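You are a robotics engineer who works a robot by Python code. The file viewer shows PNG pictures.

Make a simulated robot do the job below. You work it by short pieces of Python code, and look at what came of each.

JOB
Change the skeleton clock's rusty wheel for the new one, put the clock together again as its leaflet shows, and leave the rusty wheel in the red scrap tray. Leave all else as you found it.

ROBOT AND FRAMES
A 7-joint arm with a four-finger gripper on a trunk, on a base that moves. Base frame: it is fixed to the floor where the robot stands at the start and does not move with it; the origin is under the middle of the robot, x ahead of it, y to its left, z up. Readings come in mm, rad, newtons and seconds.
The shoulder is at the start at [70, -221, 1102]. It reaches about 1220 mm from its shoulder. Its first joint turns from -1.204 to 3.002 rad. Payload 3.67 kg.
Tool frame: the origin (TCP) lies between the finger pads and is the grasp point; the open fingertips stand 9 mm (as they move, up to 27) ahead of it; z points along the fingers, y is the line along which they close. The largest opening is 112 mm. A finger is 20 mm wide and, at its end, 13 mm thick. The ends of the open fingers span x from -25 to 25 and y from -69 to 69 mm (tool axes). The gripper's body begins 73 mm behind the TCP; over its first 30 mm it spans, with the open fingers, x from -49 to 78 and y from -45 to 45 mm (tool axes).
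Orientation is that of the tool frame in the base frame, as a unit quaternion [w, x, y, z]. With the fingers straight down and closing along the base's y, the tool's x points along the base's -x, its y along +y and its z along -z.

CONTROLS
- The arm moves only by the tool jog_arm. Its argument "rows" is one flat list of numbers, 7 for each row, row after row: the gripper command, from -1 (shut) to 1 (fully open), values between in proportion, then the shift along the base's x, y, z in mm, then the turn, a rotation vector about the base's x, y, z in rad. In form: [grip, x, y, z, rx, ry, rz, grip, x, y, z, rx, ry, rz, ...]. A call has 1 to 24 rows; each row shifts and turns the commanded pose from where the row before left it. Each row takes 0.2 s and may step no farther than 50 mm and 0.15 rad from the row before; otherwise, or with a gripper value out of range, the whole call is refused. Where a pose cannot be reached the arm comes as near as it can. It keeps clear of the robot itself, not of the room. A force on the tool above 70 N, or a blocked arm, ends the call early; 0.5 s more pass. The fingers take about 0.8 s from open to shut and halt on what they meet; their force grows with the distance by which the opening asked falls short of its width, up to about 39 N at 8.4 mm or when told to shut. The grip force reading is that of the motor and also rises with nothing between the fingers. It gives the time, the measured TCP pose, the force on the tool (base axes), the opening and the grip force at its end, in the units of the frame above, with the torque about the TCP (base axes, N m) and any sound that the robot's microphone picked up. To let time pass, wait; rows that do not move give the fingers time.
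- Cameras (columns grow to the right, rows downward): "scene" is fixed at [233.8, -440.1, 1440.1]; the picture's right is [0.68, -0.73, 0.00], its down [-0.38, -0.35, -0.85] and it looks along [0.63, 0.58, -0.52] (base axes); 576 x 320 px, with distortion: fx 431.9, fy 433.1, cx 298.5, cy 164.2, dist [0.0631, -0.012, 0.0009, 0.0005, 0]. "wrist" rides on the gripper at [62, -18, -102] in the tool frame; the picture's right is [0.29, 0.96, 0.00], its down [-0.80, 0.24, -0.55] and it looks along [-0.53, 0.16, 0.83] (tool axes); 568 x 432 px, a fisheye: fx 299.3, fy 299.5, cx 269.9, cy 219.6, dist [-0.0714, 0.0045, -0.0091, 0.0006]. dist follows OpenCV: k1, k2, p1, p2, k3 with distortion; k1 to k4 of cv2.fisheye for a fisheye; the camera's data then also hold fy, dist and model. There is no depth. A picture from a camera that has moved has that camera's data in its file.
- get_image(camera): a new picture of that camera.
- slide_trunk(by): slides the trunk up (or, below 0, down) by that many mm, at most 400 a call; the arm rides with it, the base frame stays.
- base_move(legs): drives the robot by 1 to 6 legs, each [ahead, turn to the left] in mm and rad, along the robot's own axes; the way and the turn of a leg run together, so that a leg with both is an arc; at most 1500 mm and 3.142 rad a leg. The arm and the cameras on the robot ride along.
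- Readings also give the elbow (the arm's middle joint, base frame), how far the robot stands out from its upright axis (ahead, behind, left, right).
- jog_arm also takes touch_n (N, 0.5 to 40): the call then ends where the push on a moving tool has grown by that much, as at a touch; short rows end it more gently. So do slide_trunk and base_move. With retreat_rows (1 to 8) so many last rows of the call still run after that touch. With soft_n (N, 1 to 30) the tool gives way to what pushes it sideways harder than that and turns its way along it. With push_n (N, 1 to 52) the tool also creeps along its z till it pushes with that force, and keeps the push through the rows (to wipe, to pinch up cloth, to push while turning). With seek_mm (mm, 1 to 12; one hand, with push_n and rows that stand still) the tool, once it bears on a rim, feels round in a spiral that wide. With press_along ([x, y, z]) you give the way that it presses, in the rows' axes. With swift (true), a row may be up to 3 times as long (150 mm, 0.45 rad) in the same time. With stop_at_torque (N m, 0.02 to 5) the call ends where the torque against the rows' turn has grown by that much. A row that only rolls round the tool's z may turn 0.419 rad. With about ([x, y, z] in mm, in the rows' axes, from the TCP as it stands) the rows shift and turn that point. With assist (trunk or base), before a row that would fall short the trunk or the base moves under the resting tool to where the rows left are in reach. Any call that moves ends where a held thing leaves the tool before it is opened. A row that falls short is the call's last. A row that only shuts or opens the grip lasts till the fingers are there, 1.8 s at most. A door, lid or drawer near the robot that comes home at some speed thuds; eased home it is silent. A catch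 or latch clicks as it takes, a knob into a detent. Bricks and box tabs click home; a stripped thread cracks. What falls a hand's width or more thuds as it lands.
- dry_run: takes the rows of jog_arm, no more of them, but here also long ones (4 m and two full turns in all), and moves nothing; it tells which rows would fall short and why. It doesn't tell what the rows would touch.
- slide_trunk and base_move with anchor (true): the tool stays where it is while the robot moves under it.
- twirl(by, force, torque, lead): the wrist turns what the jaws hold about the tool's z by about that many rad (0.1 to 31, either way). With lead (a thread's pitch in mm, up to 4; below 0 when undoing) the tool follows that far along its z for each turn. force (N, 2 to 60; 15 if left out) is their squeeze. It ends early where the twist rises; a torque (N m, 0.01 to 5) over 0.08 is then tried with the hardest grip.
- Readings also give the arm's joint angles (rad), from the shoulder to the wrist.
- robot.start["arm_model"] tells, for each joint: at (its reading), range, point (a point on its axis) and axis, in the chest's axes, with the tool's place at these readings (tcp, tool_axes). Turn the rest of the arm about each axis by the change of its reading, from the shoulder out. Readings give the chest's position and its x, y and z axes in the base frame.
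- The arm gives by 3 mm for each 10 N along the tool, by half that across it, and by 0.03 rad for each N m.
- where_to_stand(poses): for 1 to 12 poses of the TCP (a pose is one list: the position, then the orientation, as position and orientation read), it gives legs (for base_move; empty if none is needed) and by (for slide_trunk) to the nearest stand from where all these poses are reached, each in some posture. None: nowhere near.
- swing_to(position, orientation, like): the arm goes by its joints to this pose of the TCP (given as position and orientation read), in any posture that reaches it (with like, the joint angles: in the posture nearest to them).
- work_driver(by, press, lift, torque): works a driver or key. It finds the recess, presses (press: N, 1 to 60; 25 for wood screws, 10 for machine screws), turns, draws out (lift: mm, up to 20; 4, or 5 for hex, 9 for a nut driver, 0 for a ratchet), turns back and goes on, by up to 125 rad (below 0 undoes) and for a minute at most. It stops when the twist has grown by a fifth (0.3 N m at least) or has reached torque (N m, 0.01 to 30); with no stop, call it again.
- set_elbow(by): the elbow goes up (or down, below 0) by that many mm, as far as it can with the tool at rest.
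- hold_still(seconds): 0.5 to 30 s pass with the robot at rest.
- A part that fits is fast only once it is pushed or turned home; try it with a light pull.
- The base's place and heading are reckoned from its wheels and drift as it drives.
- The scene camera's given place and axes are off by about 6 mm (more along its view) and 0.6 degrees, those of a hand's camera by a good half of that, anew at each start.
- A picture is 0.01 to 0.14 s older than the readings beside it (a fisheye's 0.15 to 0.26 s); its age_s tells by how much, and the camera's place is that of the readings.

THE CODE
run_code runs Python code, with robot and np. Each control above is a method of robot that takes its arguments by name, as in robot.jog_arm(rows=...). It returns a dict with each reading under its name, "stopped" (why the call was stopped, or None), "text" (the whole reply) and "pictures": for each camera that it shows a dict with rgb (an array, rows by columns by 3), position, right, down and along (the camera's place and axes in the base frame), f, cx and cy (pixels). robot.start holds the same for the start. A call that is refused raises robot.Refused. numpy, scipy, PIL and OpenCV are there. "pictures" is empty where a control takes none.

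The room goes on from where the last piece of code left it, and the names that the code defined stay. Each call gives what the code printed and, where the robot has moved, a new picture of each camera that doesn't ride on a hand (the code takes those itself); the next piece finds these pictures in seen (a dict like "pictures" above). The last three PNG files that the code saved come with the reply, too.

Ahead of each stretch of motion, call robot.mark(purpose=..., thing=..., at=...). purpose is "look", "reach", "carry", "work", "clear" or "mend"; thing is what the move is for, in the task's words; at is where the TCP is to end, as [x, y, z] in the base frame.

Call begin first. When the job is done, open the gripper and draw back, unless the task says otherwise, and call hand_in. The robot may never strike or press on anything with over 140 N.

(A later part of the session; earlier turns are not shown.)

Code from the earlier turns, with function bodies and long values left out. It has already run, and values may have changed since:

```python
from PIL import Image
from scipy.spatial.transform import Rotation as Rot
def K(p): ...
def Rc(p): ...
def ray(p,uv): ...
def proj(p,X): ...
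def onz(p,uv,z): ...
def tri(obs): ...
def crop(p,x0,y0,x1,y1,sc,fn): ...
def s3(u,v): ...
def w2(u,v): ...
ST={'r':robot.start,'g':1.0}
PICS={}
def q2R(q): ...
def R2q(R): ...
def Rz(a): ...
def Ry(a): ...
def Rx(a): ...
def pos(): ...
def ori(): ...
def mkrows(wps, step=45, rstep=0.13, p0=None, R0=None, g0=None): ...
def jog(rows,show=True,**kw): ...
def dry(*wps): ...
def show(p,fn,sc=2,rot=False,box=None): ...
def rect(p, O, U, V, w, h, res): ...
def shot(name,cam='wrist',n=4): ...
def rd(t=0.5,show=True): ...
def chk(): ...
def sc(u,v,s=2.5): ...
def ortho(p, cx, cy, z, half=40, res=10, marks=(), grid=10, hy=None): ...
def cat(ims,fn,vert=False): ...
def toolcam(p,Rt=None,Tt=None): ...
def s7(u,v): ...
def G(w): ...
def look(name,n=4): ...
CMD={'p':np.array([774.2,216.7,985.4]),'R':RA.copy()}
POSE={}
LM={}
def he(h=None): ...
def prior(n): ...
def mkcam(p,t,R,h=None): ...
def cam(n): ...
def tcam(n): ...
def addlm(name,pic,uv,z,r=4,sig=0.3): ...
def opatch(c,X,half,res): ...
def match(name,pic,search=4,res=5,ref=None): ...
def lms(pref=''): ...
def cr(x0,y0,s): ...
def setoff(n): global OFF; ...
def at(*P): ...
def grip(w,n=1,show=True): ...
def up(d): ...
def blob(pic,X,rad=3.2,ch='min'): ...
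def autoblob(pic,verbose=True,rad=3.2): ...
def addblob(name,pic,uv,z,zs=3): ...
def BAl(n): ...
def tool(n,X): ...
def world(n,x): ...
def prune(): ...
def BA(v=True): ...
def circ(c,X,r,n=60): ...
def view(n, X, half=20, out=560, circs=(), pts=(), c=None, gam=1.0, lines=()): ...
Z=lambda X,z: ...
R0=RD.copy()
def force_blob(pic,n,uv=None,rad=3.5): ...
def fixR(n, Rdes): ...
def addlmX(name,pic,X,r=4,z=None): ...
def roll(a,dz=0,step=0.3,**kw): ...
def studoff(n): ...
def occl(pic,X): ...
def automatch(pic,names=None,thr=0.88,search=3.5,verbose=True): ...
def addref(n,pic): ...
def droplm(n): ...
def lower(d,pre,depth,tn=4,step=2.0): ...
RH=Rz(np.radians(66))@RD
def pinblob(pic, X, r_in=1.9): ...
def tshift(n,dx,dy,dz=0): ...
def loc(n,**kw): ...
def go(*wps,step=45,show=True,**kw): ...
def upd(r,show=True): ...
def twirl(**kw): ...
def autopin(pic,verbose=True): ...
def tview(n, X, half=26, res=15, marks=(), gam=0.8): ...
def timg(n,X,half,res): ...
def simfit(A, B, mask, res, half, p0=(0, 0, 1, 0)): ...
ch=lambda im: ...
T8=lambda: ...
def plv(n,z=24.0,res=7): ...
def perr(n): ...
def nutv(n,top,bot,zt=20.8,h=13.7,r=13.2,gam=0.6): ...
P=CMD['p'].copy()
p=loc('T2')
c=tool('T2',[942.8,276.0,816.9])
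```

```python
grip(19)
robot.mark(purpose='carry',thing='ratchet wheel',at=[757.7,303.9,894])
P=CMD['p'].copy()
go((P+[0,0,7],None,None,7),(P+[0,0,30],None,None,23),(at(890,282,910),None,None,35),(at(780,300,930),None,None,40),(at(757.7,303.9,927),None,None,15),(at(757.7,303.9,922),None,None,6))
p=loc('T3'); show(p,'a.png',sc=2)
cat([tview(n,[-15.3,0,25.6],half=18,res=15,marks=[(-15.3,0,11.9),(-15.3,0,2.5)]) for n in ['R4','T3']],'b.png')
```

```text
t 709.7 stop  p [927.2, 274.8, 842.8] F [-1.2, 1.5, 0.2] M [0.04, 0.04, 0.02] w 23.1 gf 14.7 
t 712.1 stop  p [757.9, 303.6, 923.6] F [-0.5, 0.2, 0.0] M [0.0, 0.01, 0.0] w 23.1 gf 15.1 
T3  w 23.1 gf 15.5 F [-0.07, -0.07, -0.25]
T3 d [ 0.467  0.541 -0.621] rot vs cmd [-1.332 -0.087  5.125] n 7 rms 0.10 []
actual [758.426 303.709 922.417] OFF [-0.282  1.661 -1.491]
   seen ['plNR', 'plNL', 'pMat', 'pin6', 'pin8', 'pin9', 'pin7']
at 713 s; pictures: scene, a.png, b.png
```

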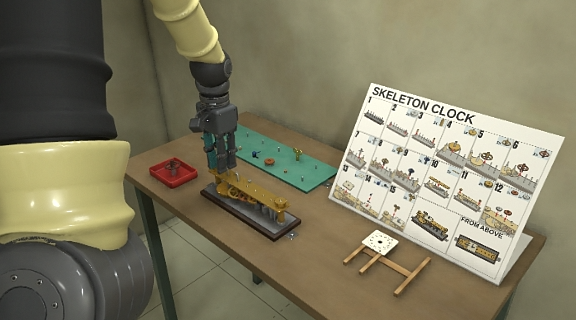

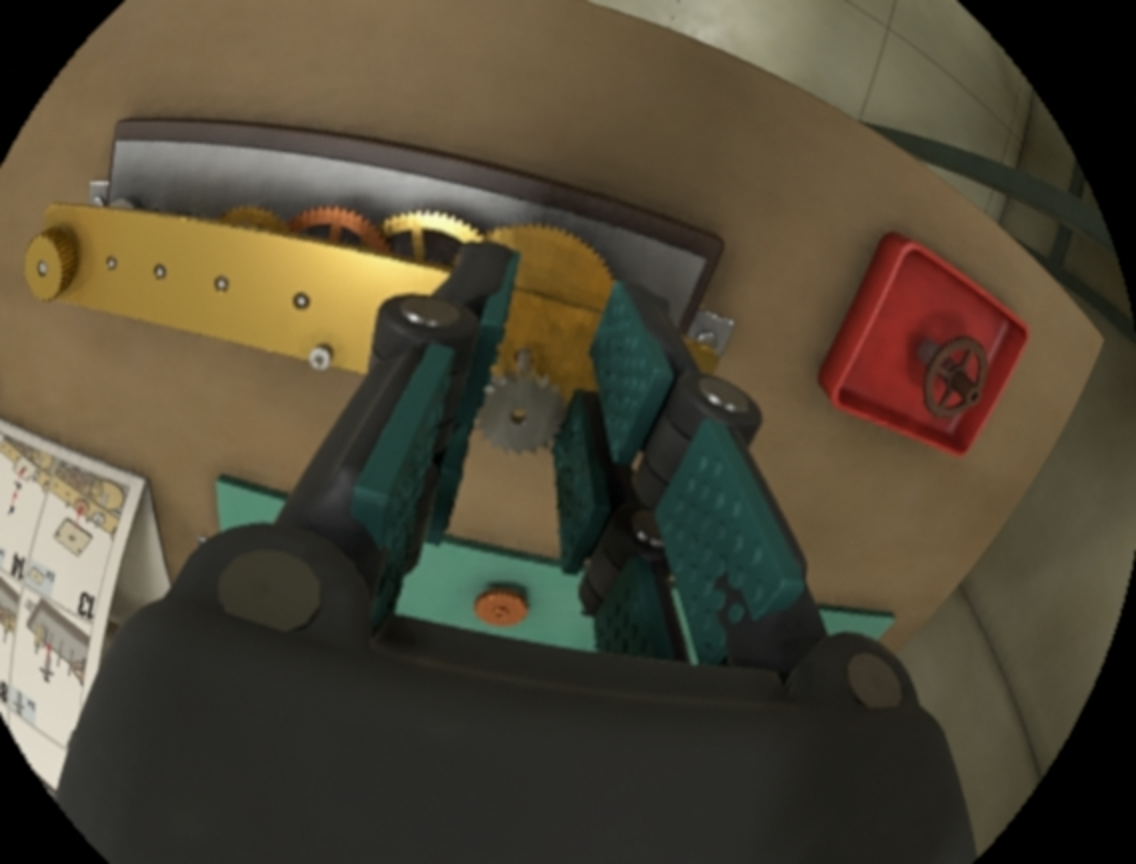

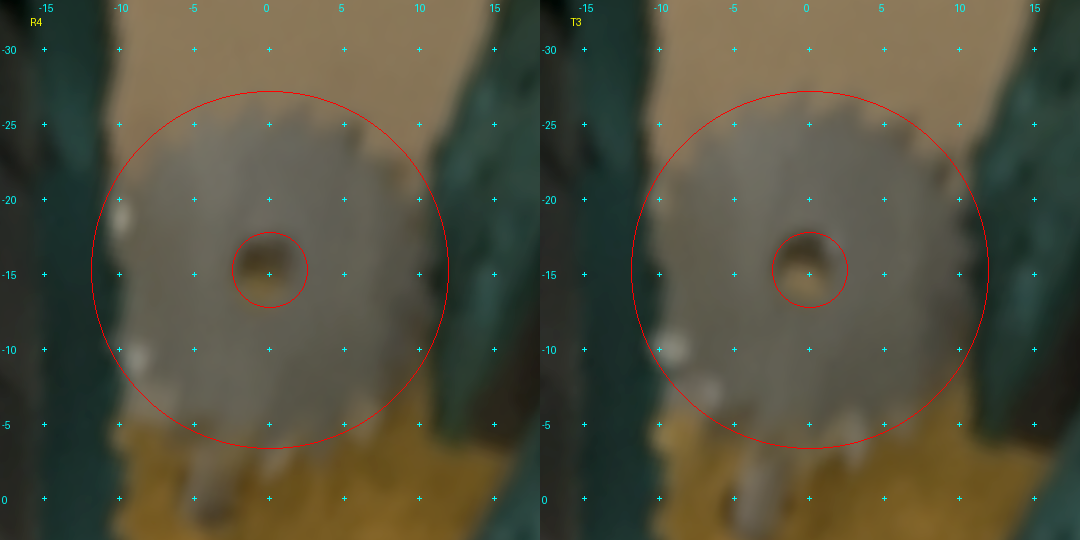

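```python
RB=[-15.45,-0.25,30.6]; TR=np.array([773.05,303.9,883.5])
d=TR+[0,0,2.7]-world('T3',RB); print(d)
go((CMD['p']+d*[0.8,0.8,1],None,None,3))
p=loc('T4'); d=TR-world('T4',RB); print(d)
cat([view(n,[773.05,303.9,878],half=16,out=540,pts=[TR,[773.05,303.9,863.3]],lines=[(TR,[773.05,303.9,863.3])],gam=0.7) for n in ['R1','T3','T4']],'b.png')
```

```text
[-0.829  0.402 -5.618]
t 713.4 stop  p [756.7, 304.6, 917.2] F [-0.5, -0.2, 0.1] M [0.02, -0.02, 0.02] w 23.1 gf 14.9 
T4  w 23.1 gf 14.6 F [-0.54, -0.06, 0.07]
T4 d [ 0.055 -0.233  0.183] rot vs cmd [-1.588  0.452  4.153] n 7 rms 0.06 []
actual [757.627 304.181 917.023] OFF [-0.147  1.511 -1.715]
   seen ['plNR', 'plNL', 'pMat', 'pin6', 'pin8', 'pin9', 'pin7']
[-0.014 -0.046 -2.916]
at 714 s; pictures: scene, b.png
```

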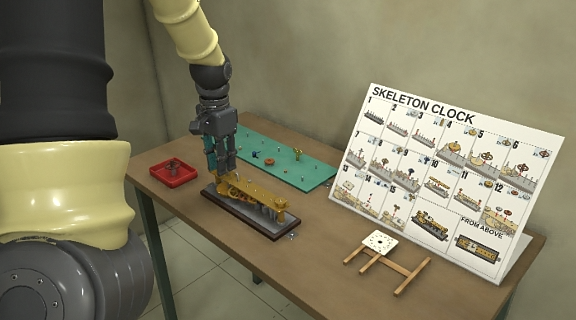

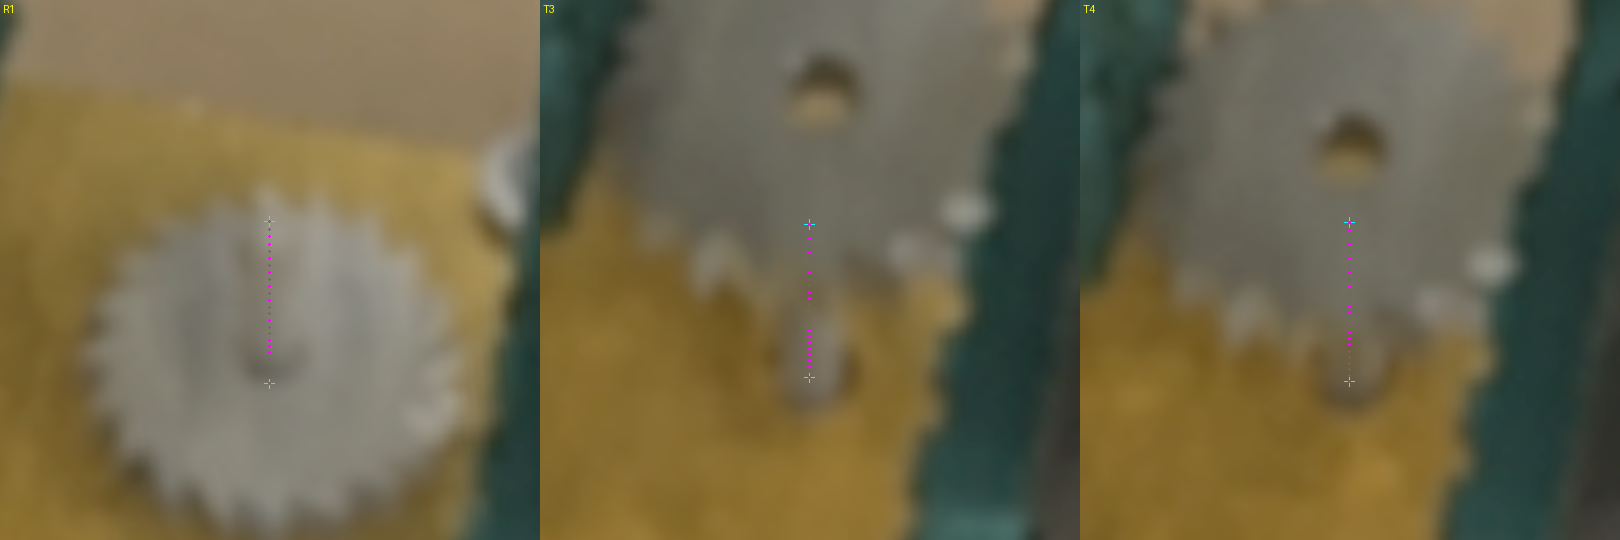

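```python
r=go((up(-7),None,None,1.3),(up(-24.5),None,None,2.0),touch_n=4)
p=loc('T5'); print(TR-world('T5',RB))
cat([tview(n,[-15.3,0,25.6],half=18,res=15,marks=[(-15.3,0,11.9)]) for n in ['R3','T5']],'b.png')
```

```text
t 715.7 stop stopped in row 6: the force on the tool changed by as much as was aske p [758.0, 304.2, 911.3] F [-0.7, -0.2, 0.5] M [0.03, -0.01, -0.03] w 23.1 gf 15.1 
T5  w 23.1 gf 15.4 F [-0.72, -1.59, 0.71]
T5 d [-0.308  0.065 -0.401] rot vs cmd [-1.682  1.047 -0.617] n 7 rms 0.09 []
actual [758.055 304.885 911.173] OFF [-0.055 -0.685  0.127]
   seen ['plNR', 'plNL', 'pMat', 'pin6', 'pin8', 'pin9', 'pin7']
[-0.424 -0.675  2.942]
at 716 s; pictures: scene, b.png
```

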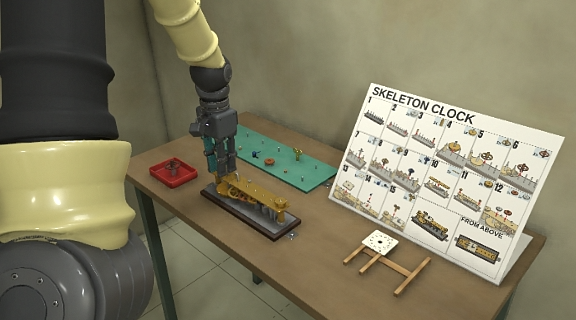

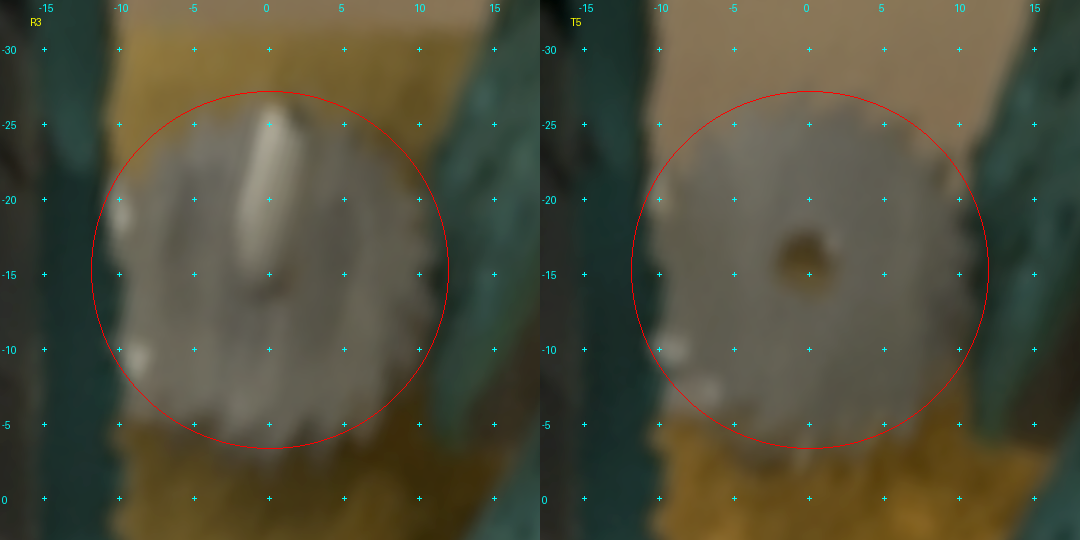

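```python
P=CMD['p'].copy()
r=go((P+[-0.35,-0.5,0],),(P+[-0.35,-0.5,-4],None,None,1.0),(P+[-0.35,-0.5,-18.5],None,None,2.0),touch_n=4.5)
p=loc('T6'); print(TR-world('T6',RB))
cat([tview(n,[-15.3,0,25.6],half=18,res=15,marks=[(-15.3,0,11.9)]) for n in ['R3','T6']],'b.png')
```

```text
t 719.1 stop  p [757.8, 303.9, 894.2] F [0.9, 0.7, -0.4] M [-0.01, -0.05, -0.01] w 23.1 gf 15.0 
T6  w 23.1 gf 14.8 F [2.0, -0.35, -0.17]
T6 d [-0.364  0.456  0.177] rot vs cmd [-0.112 -1.351  0.481] n 7 rms 0.12 []
actual [757.281 304.107 893.782] OFF [ 0.369 -0.407 -0.982]
   seen ['plNR', 'plNL', 'pMat', 'pin6', 'pin8', 'pin9', 'pin7']
[ 0.277  0.038 20.296]
at 720 s; pictures: scene, b.png
```

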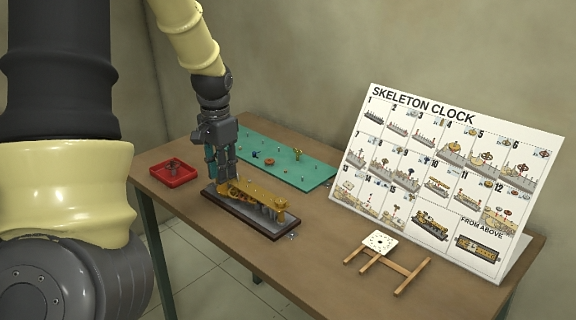

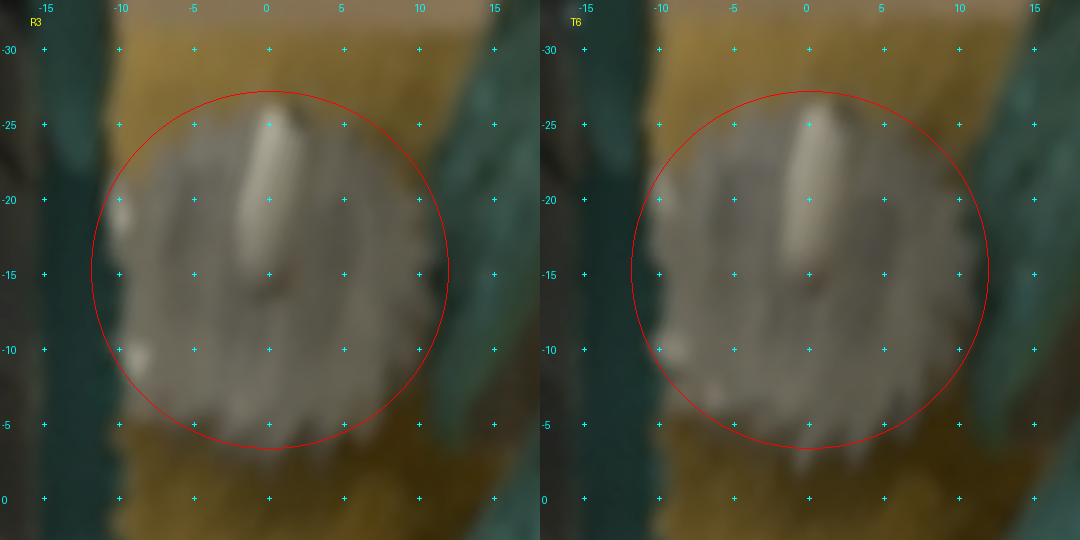

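```python
r=go((CMD['p']+[0.2,0,-1.4],None,None,0.7),touch_n=4)
robot.mark(purpose='clear',thing='ratchet wheel',at=[757.6,303.9,920])
grip(29)
p=loc('T7')
cat([ortho(cam(n),773,303.9,868.3,half=18,res=15,grid=5,marks=[(773.05,303.9,11.9)]) for n in ['R2','T7']],'b.png')
```

```text
t 720.9 stop stopped in row 3: the force on the tool changed by as much as was aske p [758.0, 304.2, 893.7] F [0.3, -0.4, 2.2] M [0.04, 0.0, 0.01] w 23.1 gf 15.1 
t 721.5 stop  p [758.2, 304.1, 893.8] F [-0.4, -0.2, 1.6] M [0.03, 0.0, 0.01] w 29.5 gf 0.2 
T7  w 29.5 gf 0.0 F [-0.19, 0.27, 1.17]
T7 d [ 0.026  0.712 -0.454] rot vs cmd [-0.434  0.714 -1.133] n 7 rms 0.07 []
actual [757.728 303.983 893.669] OFF [0.272 0.217 0.031]
   seen ['plNR', 'plNL', 'pMat', 'pin6', 'pin8', 'pin9', 'pin7']
at 722 s; pictures: scene, b.png
```

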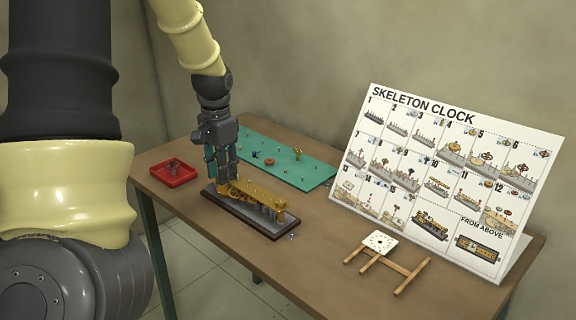

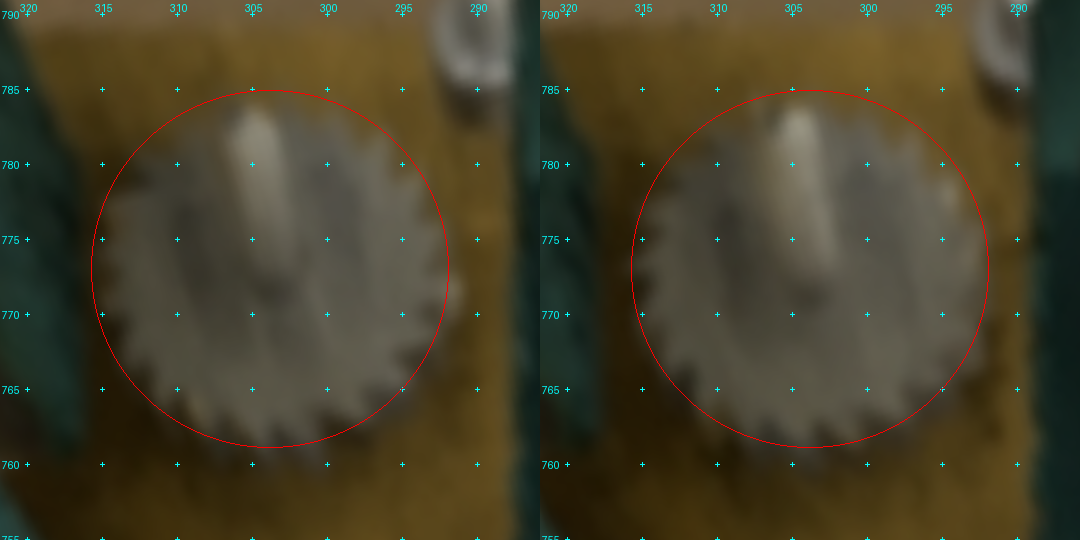

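```python
P=CMD['p'].copy()
go((P+[0,0,10],None,None,10),(P+[0,0,28],None,None,18))
robot.mark(purpose='reach',thing='hour wheel',at=[927.6,339.0,842.3])
go((np.array([790,310,925.]),None,G(36),35),(np.array([900,334,900.]),R0,None,40),(np.array([927.8,339.6,870.]),None,None,22),(np.array([927.8,339.6,852.]),None,None,10))
p=loc('T8'); show(p,'a.png',sc=2)
c=tool('T8',[943.0,338.9,816.3]); print(c)
cat([tview('T8',c,half=18,res=15,marks=[(c[0],c[1],14.2)]),tview('H10',[-15.1,0,26],half=18,res=15,marks=[(-15.1,0,14.2)])],'b.png')
```

```text
t 722.9 stop  p [757.8, 302.8, 921.3] F [-0.1, 0.0, -0.2] M [0.02, 0.0, 0.01] w 29.5 gf 0.1 
t 724.9 stop  p [927.2, 340.2, 852.3] F [-0.3, 0.2, -0.2] M [-0.01, -0.02, -0.01] w 35.9 gf 0.0 
T8  w 35.9 gf 0.2 F [0.22, 0.28, -0.49]
T8 d [-0.241  0.853 -0.723] rot vs cmd [-1.667  5.85  -4.155] n 8 rms 0.20 []
actual [926.89  340.591 851.717] OFF [ 0.91  -0.991  0.283]
   seen ['matFR', 'matNR0', 'tabM0', 'matNL', 'pMat', 'n5', 'f1', 'n6']
[-16.324  -1.565  35.325]
at 725 s; pictures: scene, a.png, b.png
```

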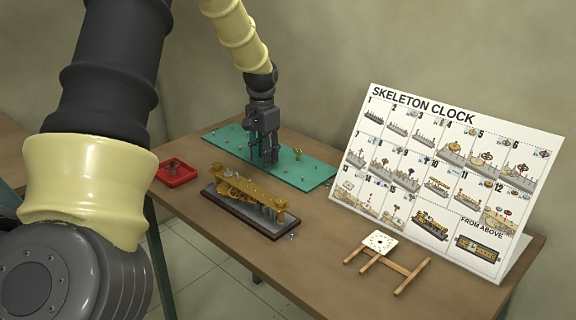

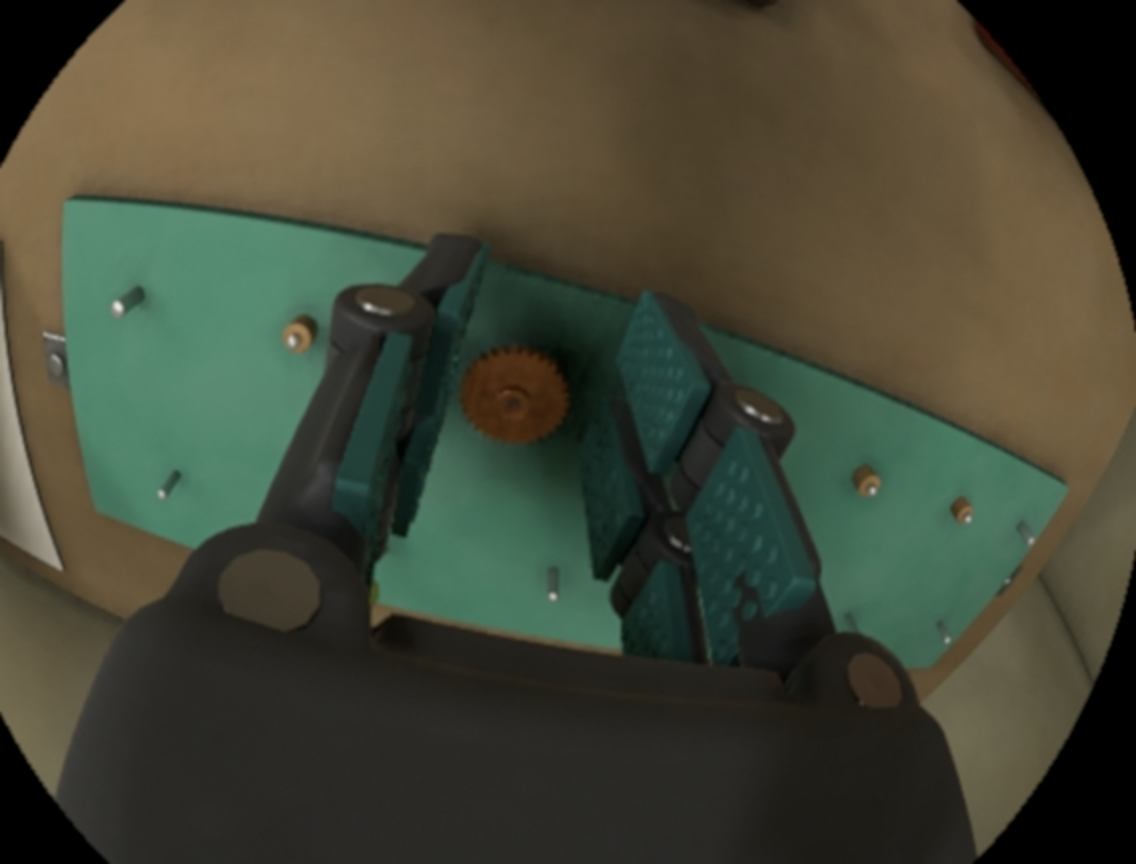

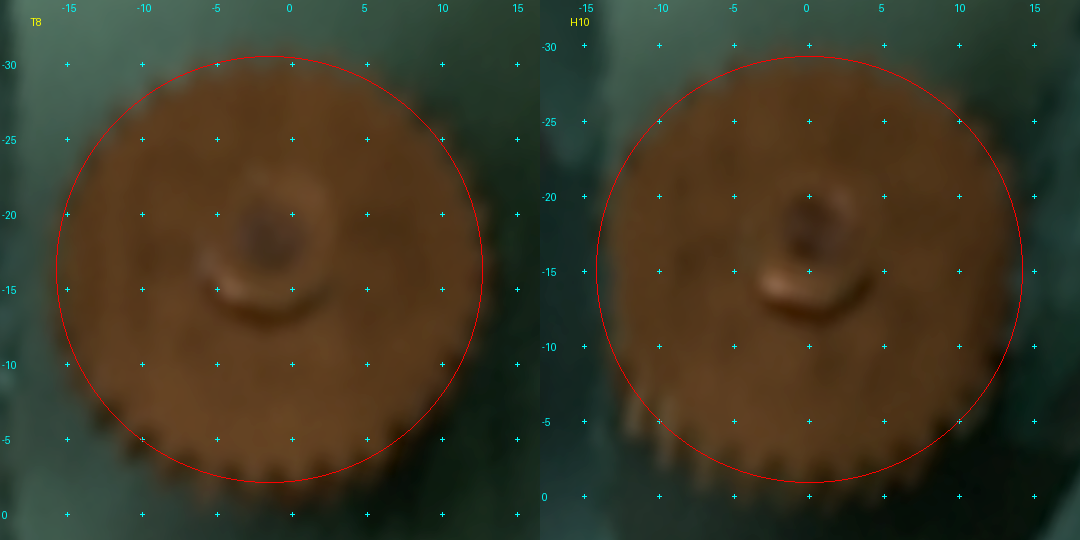

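```python
for k in ['hourw','pHour']: LM[k]['on']=False
go((tshift('T8',-1.1,-1.2,-4.5),None,None,6),(tshift('T8',-1.1,-1.2,-9.1),None,None,2.5),touch_n=5)
p=loc('T9'); c=tool('T9',[943.1,338.9,816.3]); print(c)
cat([tview('T9',c,half=18,res=15,marks=[(c[0],c[1],14.2)]),tview('H10',[-15.1,0,26],half=18,res=15,marks=[(-15.1,0,14.2)])],'b.png')
print(Rot.from_matrix(RH@R0.T).as_rotvec())
```

```text
t 726.5 stop  p [927.2, 338.7, 842.0] F [0.5, -0.1, 1.0] M [-0.03, -0.04, -0.02] w 35.9 gf 0.1 
T9  w 35.9 gf 0.0 F [-0.09, 0.11, 0.2]
T9 d [-0.259  0.91   0.242] rot vs cmd [-1.487  6.452 -4.125] n 7 rms 0.19 []
actual [927.359 339.248 842.431] OFF [ 1.536 -0.852  0.469]
   seen ['matNR0', 'tabM0', 'matNL', 'pMat', 'n5', 'f1', 'n6']
[-15.911  -0.244  26.029]
[0.    0.    1.152]
at 727 s; pictures: scene, b.png
```

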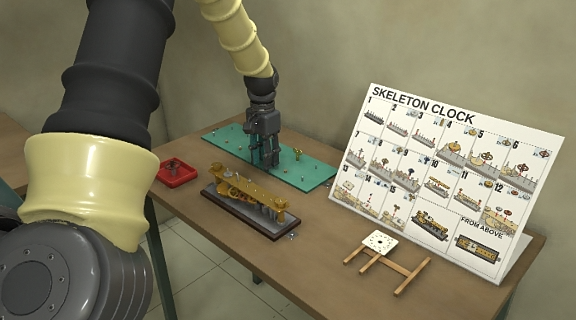

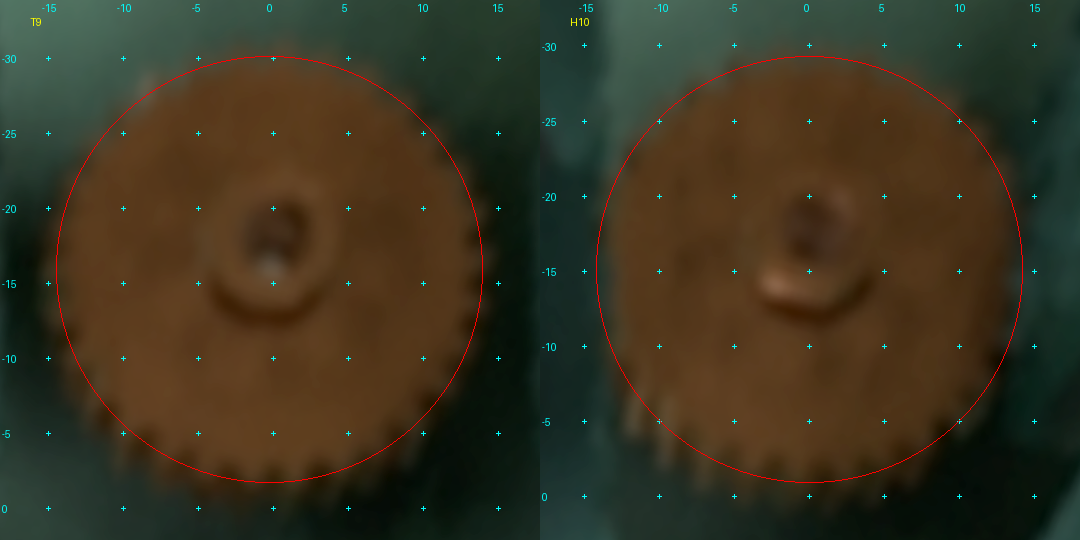

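```python
HWc=np.array([773.22,266.75]); P1c=np.array([788.75,243.1])
best=None
for a in np.arange(1.0,1.3,0.002):
    R=Rz(a)@R0; t=HWc-(R@[-16.0,-0.1,0])[:2]; x=(R.T@np.r_[P1c-t,0])[0]
    if best is None or abs(x)<best[0]: best=(abs(x),a,t)
print(best); aH=best[1]; tH=best[2]
RH2=Rot.from_rotvec([0,0.003,0]).as_matrix()@Rz(aH)@R0
grip(24)
robot.mark(purpose='carry',thing='hour wheel',at=[tH[0],tH[1],894])
P=CMD['p'].copy()
go((P+[0,0,7],None,None,7),(P+[0,0,30],None,None,23),(np.array([893,318,910.]),Rz(0.3)@R0,None,35),(np.array([790,265,930.]),Rz(aH-0.1)@R0,None,40),(np.array([tH[0],tH[1],927.]),RH2,None,15),(np.array([tH[0],tH[1],921.]),None,None,6))
p=loc('T10'); show(p,'a.png',sc=2)
cat([tview(n,[c,0,26],half=18,res=15,marks=[(c,0,14.2),(c,0,4.2)]) for n,c in [('H7',-15.1),('T10',-16.0)]],'b.png')
```

```text
(np.float64(0.0021262555160644855), np.float64(1.1820000000000002), array([767.062, 251.982]))
t 727.8 stop  p [927.7, 339.8, 841.9] F [-0.7, 0.3, 0.0] M [-0.01, 0.0, 0.0] w 27.9 gf 14.8 
t 731.2 stop  p [766.1, 251.4, 919.4] F [0.4, -0.5, -0.3] M [0.01, 0.03, 0.0] w 27.9 gf 14.5 
T10  w 27.9 gf 14.3 F [0.36, -0.22, -0.24]
T10 d [-0.01  -0.232  0.659] rot vs cmd [-6.553  1.539 -3.24 ] n 9 rms 0.12 []
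actual [765.683 251.538 920.312] OFF [1.379 0.444 0.688]
   seen ['screwM', 'tabM0', 'pMat', 'pTab', 'pF1', 'f1', 'nutL', 'pin8', 'pin9']
at 732 s; pictures: scene, a.png, b.png
```

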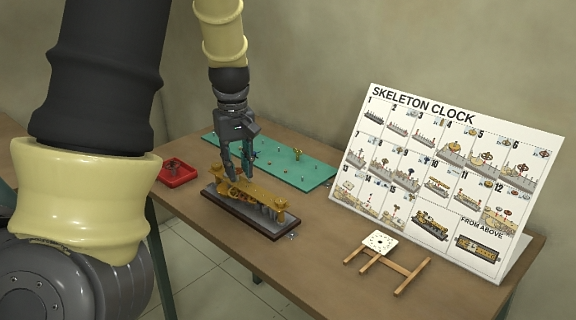

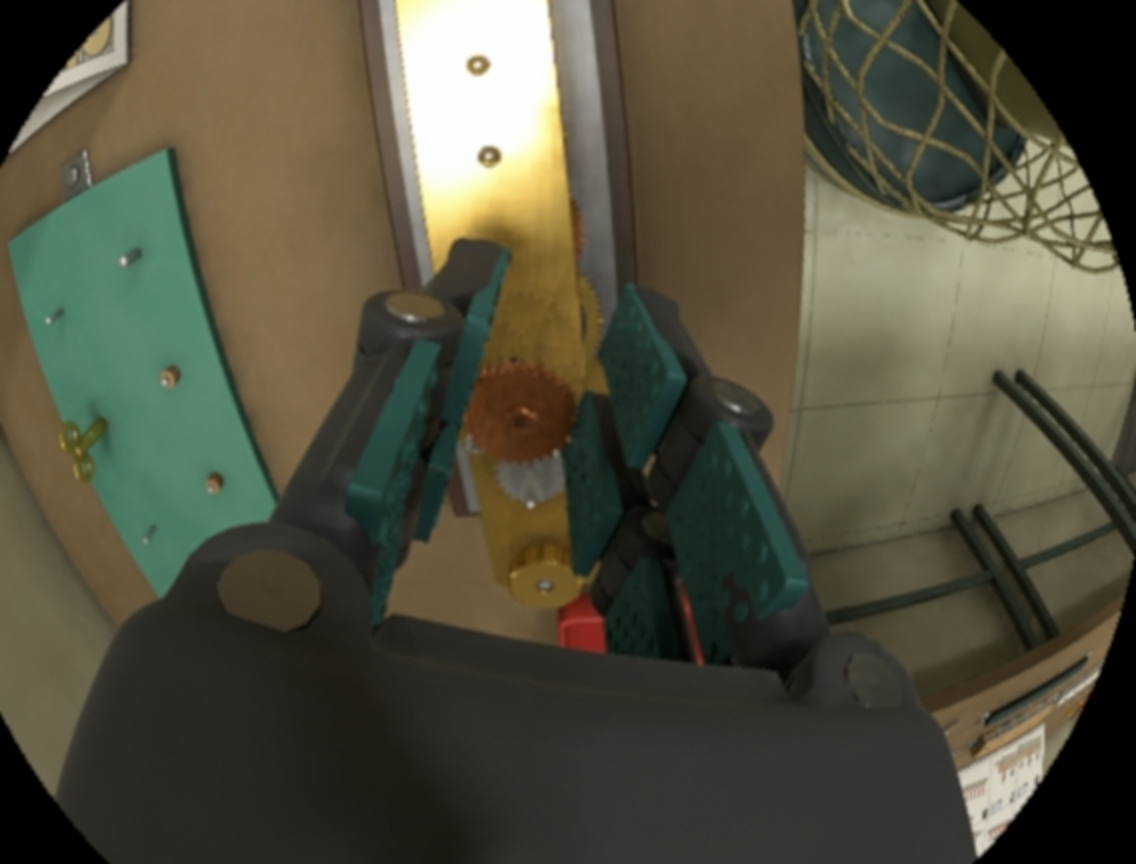

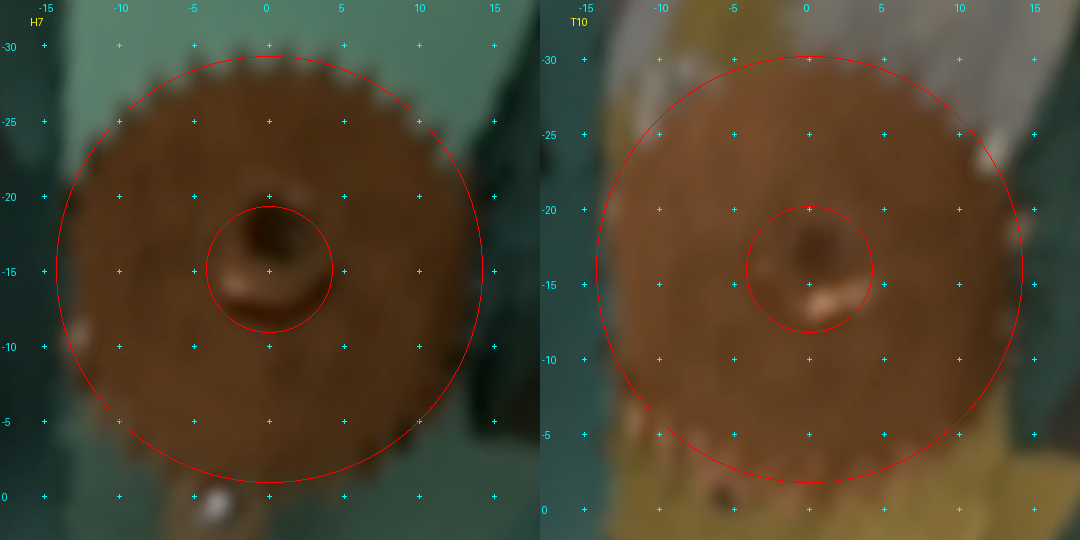

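```python
def enh(im,lo=1,hi=99,box=None):
    a=np.asarray(im).astype(float); s=a if box is None else a[box[1]:box[3],box[0]:box[2]]
    l,h=np.percentile(s,lo),np.percentile(s,hi); return Image.fromarray(np.clip((a-l)/(h-l)*255,0,255).astype(np.uint8))
cat([enh(tview(n,[-15.5,0,26],half=18,res=15,marks=[(-15.5,0,14.5)]),box=(130,130,410,410),hi=99.5) for n in ['H7','T9','T10']],'b.png')
show(PICS['T10'],'a.png',sc=10,box=(220,165,305,260))
```

```text
at 732 s; pictures: b.png, a.png
```

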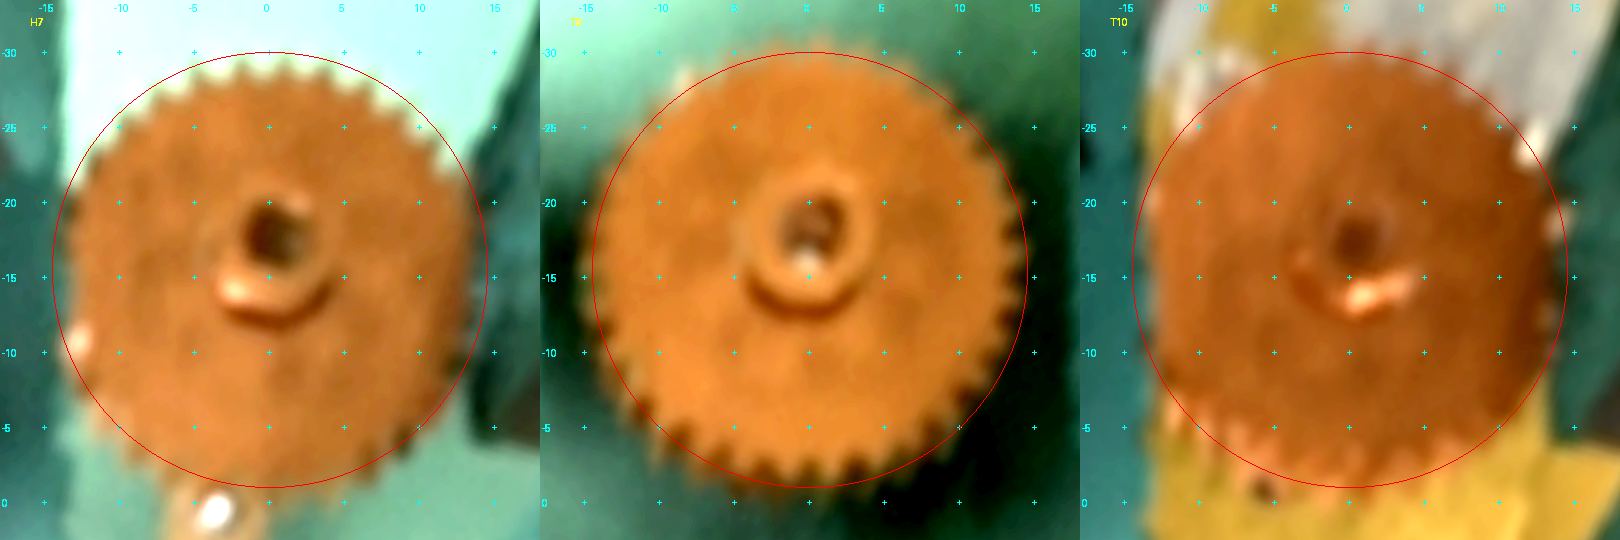

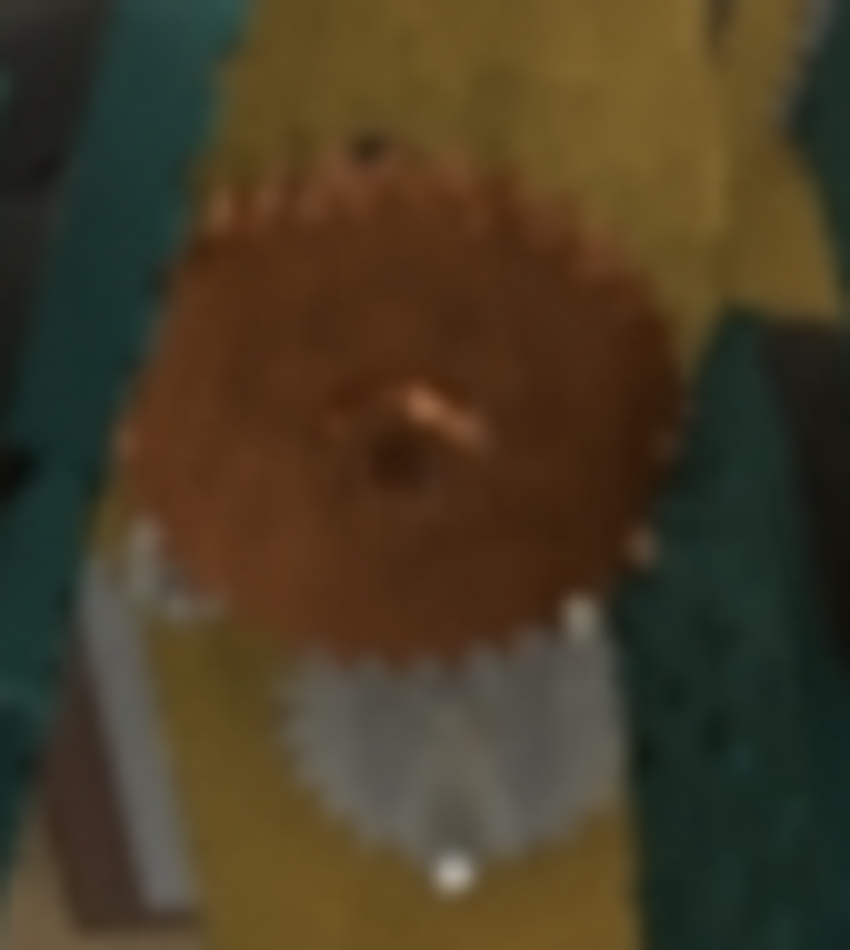

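```python
HB=[-15.75,0.0,30.8]; TH=np.array([773.22,266.75,882.3])
d=TH+[0,0,2.6]-world('T10',HB); print(d)
Rn=Rot.from_rotvec([0.003,0,0.002]).as_matrix()@CMD['R']
go((CMD['p']+d*[0.8,0.8,1],Rn,None,3))
p=loc('T11'); d=TH-world('T11',HB); print(d, tool('T11',[788.75,243.1,870]))
```

```text
[ 1.659  0.859 -4.49 ]
t 732.3 stop  p [768.3, 251.5, 916.0] F [-0.3, 0.3, 0.0] M [0.02, 0.03, 0.0] w 27.9 gf 14.8 
T11  w 27.9 gf 15.0 F [0.0, -0.13, -0.61]
T11 d [-1.163  0.992 -0.56 ] rot vs cmd [-3.614 -4.526 -5.485] n 9 rms 0.10 []
actual [767.632 252.584 915.958] OFF [0.758 0.085 0.552]
   seen ['screwM', 'tabM0', 'pMat', 'pTab', 'pF1', 'f1', 'nutL', 'pin8', 'pin9']
[-0.48  -0.368 -2.858] [  0.691 -23.063  45.996]
at 733 s; pictures: scene
```

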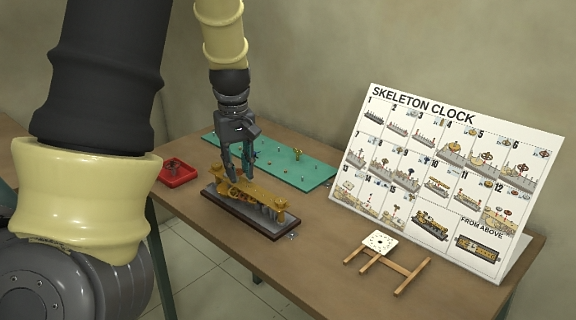

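```python
print(CMD['p'],ST['g'],G(24))
p=loc('T12'); d=TH-world('T12',HB); print(d, tool('T12',[788.75,243.1,870]))
show(p,'a.png',sc=2)
```

```text
[768.39  252.669 916.51 ] -0.572192513368984 -0.572192513368984
T12  w 27.9 gf 14.6 F [-0.09, 0.17, -0.06]
T12 d [-1.173  0.938 -0.529] rot vs cmd [-3.658 -4.577 -5.416] n 9 rms 0.09 []
actual [767.621 252.579 915.989] OFF [0.768 0.09  0.521]
   seen ['screwM', 'tabM0', 'pMat', 'pTab', 'pF1', 'f1', 'nutL', 'pin8', 'pin9']
[-0.47  -0.363 -2.889] [  0.683 -23.069  46.029]
at 733 s; pictures: scene, a.png
```

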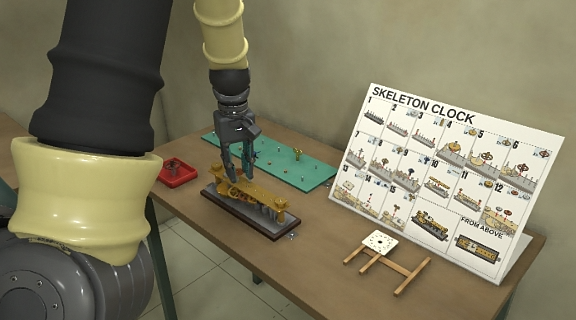

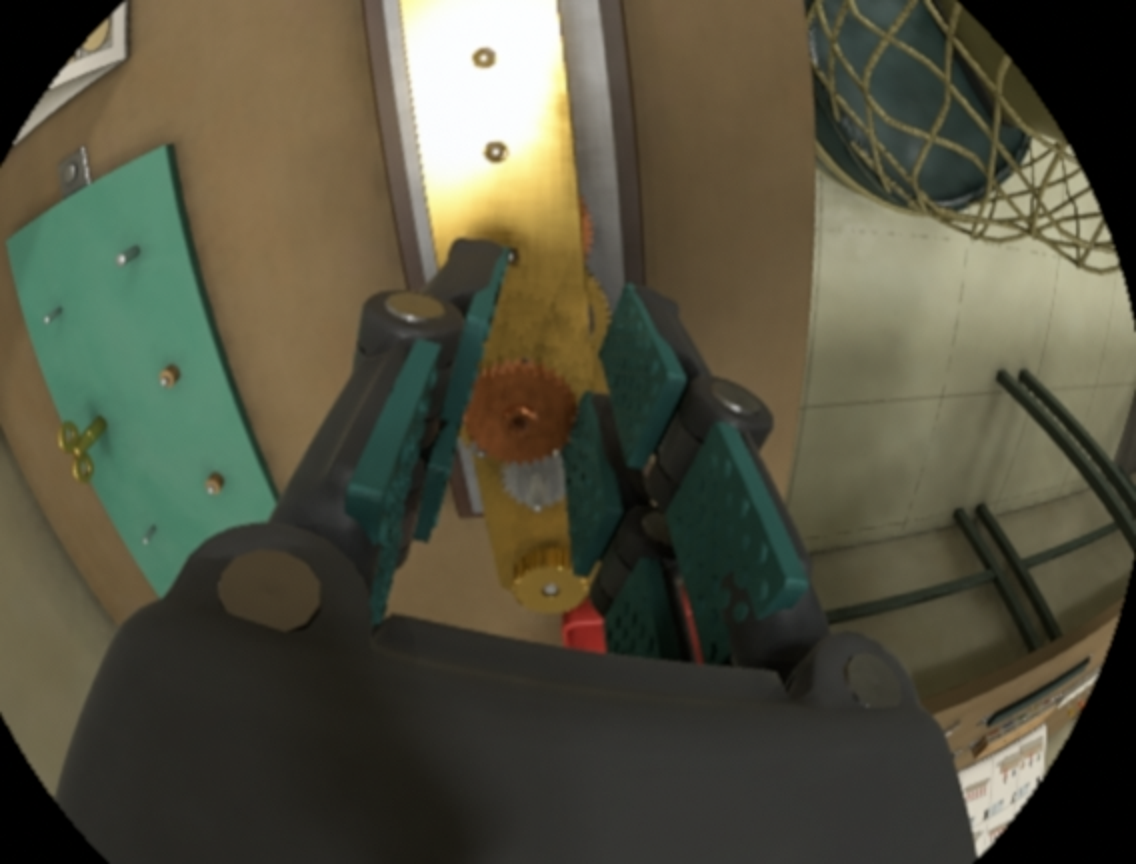

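```python
robot.mark(purpose='carry',thing='hour wheel',at=[767.2,252.2,894])
P=CMD['p']+[-0.35,-0.3,0]
r=go((P+[0,0,-1.2],),(P+[0,0,-7],None,None,1.2),(P+[0,0,-23.5],None,None,2.0),touch_n=4)
p=loc('T13'); print(TH-world('T13',HB), tool('T13',[788.75,243.1,870]))
cat([enh(tview(n,[-15.5,0,26],half=18,res=15,marks=[(-15.5,0,14.5)]),box=(130,130,410,410),hi=99.5) for n in ['H5','T12','T13']],'b.png')
```

```text
t 736.7 stop  p [767.3, 251.8, 893.2] F [-1.2, 0.3, 0.4] M [0.0, -0.01, 0.01] w 27.9 gf 14.8 
T13  w 27.9 gf 15.5 F [-0.63, 0.3, 1.04]
T13 d [-0.851 -0.429 -0.037] rot vs cmd [-3.07  -2.985 -5.286] n 5 rms 0.12 []
actual [767.548 252.116 893.917] OFF [ 0.492  0.253 -0.907]
   seen ['pMat', 'pF1', 'f1', 'pin8', 'pin9']
[-0.346  0.081 19.184] [  0.229 -23.038  23.917]
at 737 s; pictures: scene, b.png
```

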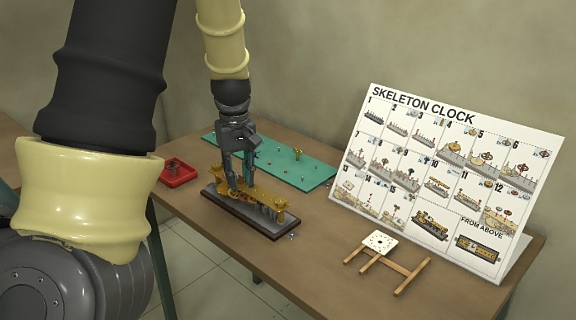

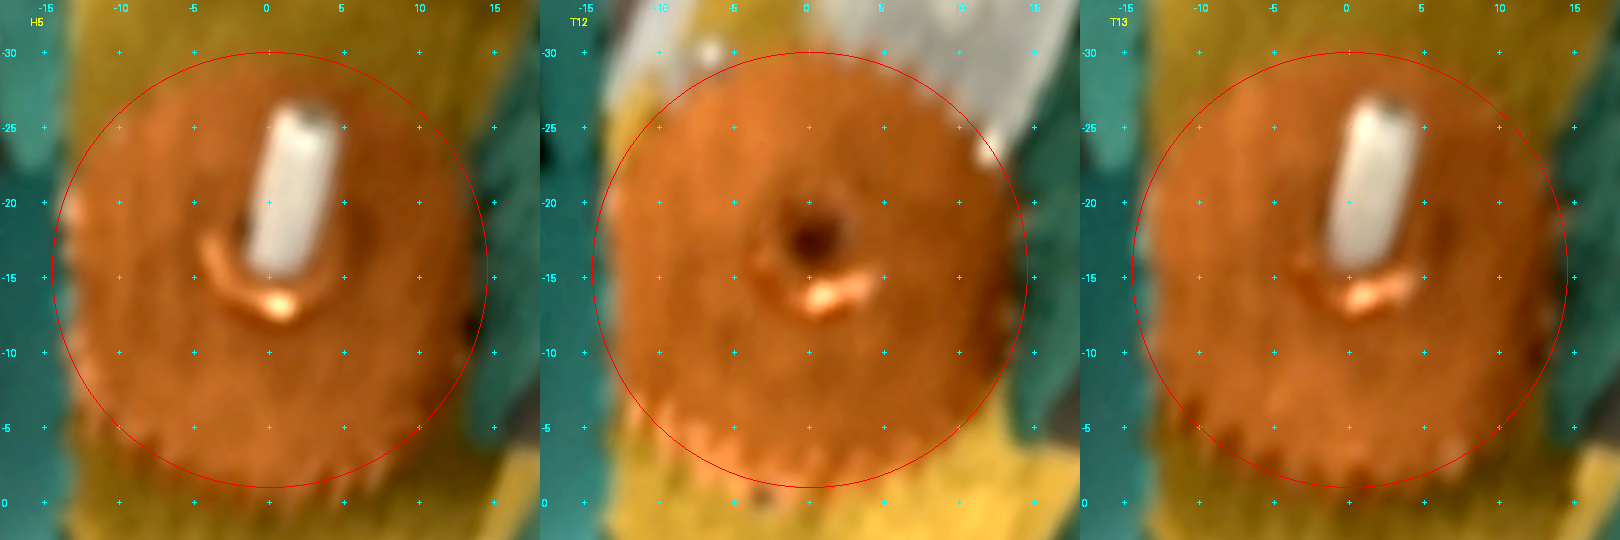

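```python
r=go((up(-1.0),None,None,0.7),touch_n=4)
robot.mark(purpose='clear',thing='hour wheel',at=[767.4,252.1,920])
grip(35.5)
p=loc('T14')
cat([ortho(cam(n),773.2,266.75,868.0,half=18,res=15,grid=5,marks=[(773.22,266.75,14.5)]) for n in ['H4','T14']],'b.png')
for n in ['D%d'%i for i in range(1,8)]:
    print(n,np.round(POSE[n][0],2) if n in POSE else None,PICS[n]['tcp'],PICS[n]['cmd'],PICS[n]['w'],np.round(Rot.from_matrix((POSE[n][1] if n in POSE else PICS[n]['R'])@R0.T).as_rotvec()*1000,1))
o=Image.new('RGB',(568*3,432*2))
for i,n in enumerate(['D2','D3','D4','D5','D6','D7']): o.paste(Image.fromarray(PICS[n]['rgb']),(568*(i%3),432*(i//3)))
o.save('a.png')
```

```text
t 738.4 stop stopped in row 2: the force on the tool changed by as much as was aske p [767.3, 251.8, 893.2] F [-0.4, 0.7, 0.4] M [-0.02, 0.0, 0.02] w 27.9 gf 14.7 
t 739.0 stop  p [767.6, 251.6, 893.1] F [0.0, 0.4, 0.9] M [-0.04, -0.01, 0.03] w 35.3 gf 0.1 
T14  w 35.3 gf 0.1 F [0.08, 0.1, 0.58]
T14 d [-0.918 -0.438  0.222] rot vs cmd [ 0.128  0.872 -0.024] n 7 rms 0.12 []
actual [767.774 251.907 894.076] OFF [-0.474 -0.107 -0.876]
   seen ['plFL', 'pMat', 'pF1', 'f1', 'pin6', 'pin8', 'pin9']
D1 [772.84 266.44 917.73] [774.501 267.267 918.213] [773.869 267.964 915.848] 69.9 [   0.7    8.1 1571.7]
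D2 [772.65 265.73 890.68] [773.275 266.601 890.891] [774.199 268.106 889.808] 66.5 [   1.2   -2.3 1571.1]
D3 [773.31 266.63 891.56] [774.035 267.991 892.025] [774.799 268.606 890.308] 58.0 [   2.2   -1.5 1571.5]
D4 [773.9  267.88 909.24] [773.793 268.325 910.047] [774.799 268.606 908.308] 58.0 [   2.2   -0.4 1571.2]
D5 [866.57 -73.95 869.22] [866.321 -74.807 869.202] [867.374 -74.259 866.771] 58.0 [ 2.5  0.1 -1.5]
D6 None [879.44  -75.452 831.683] [877.4 -74.  831.7] 58.0 [ 2.9  1.1 -2.5]
D7 None [878.489 -76.165 830.741] [877.4 -74.  831.7] 67.8 [ 4.1  0.6 -3. ]
at 740 s; pictures: scene, b.png, a.png
```

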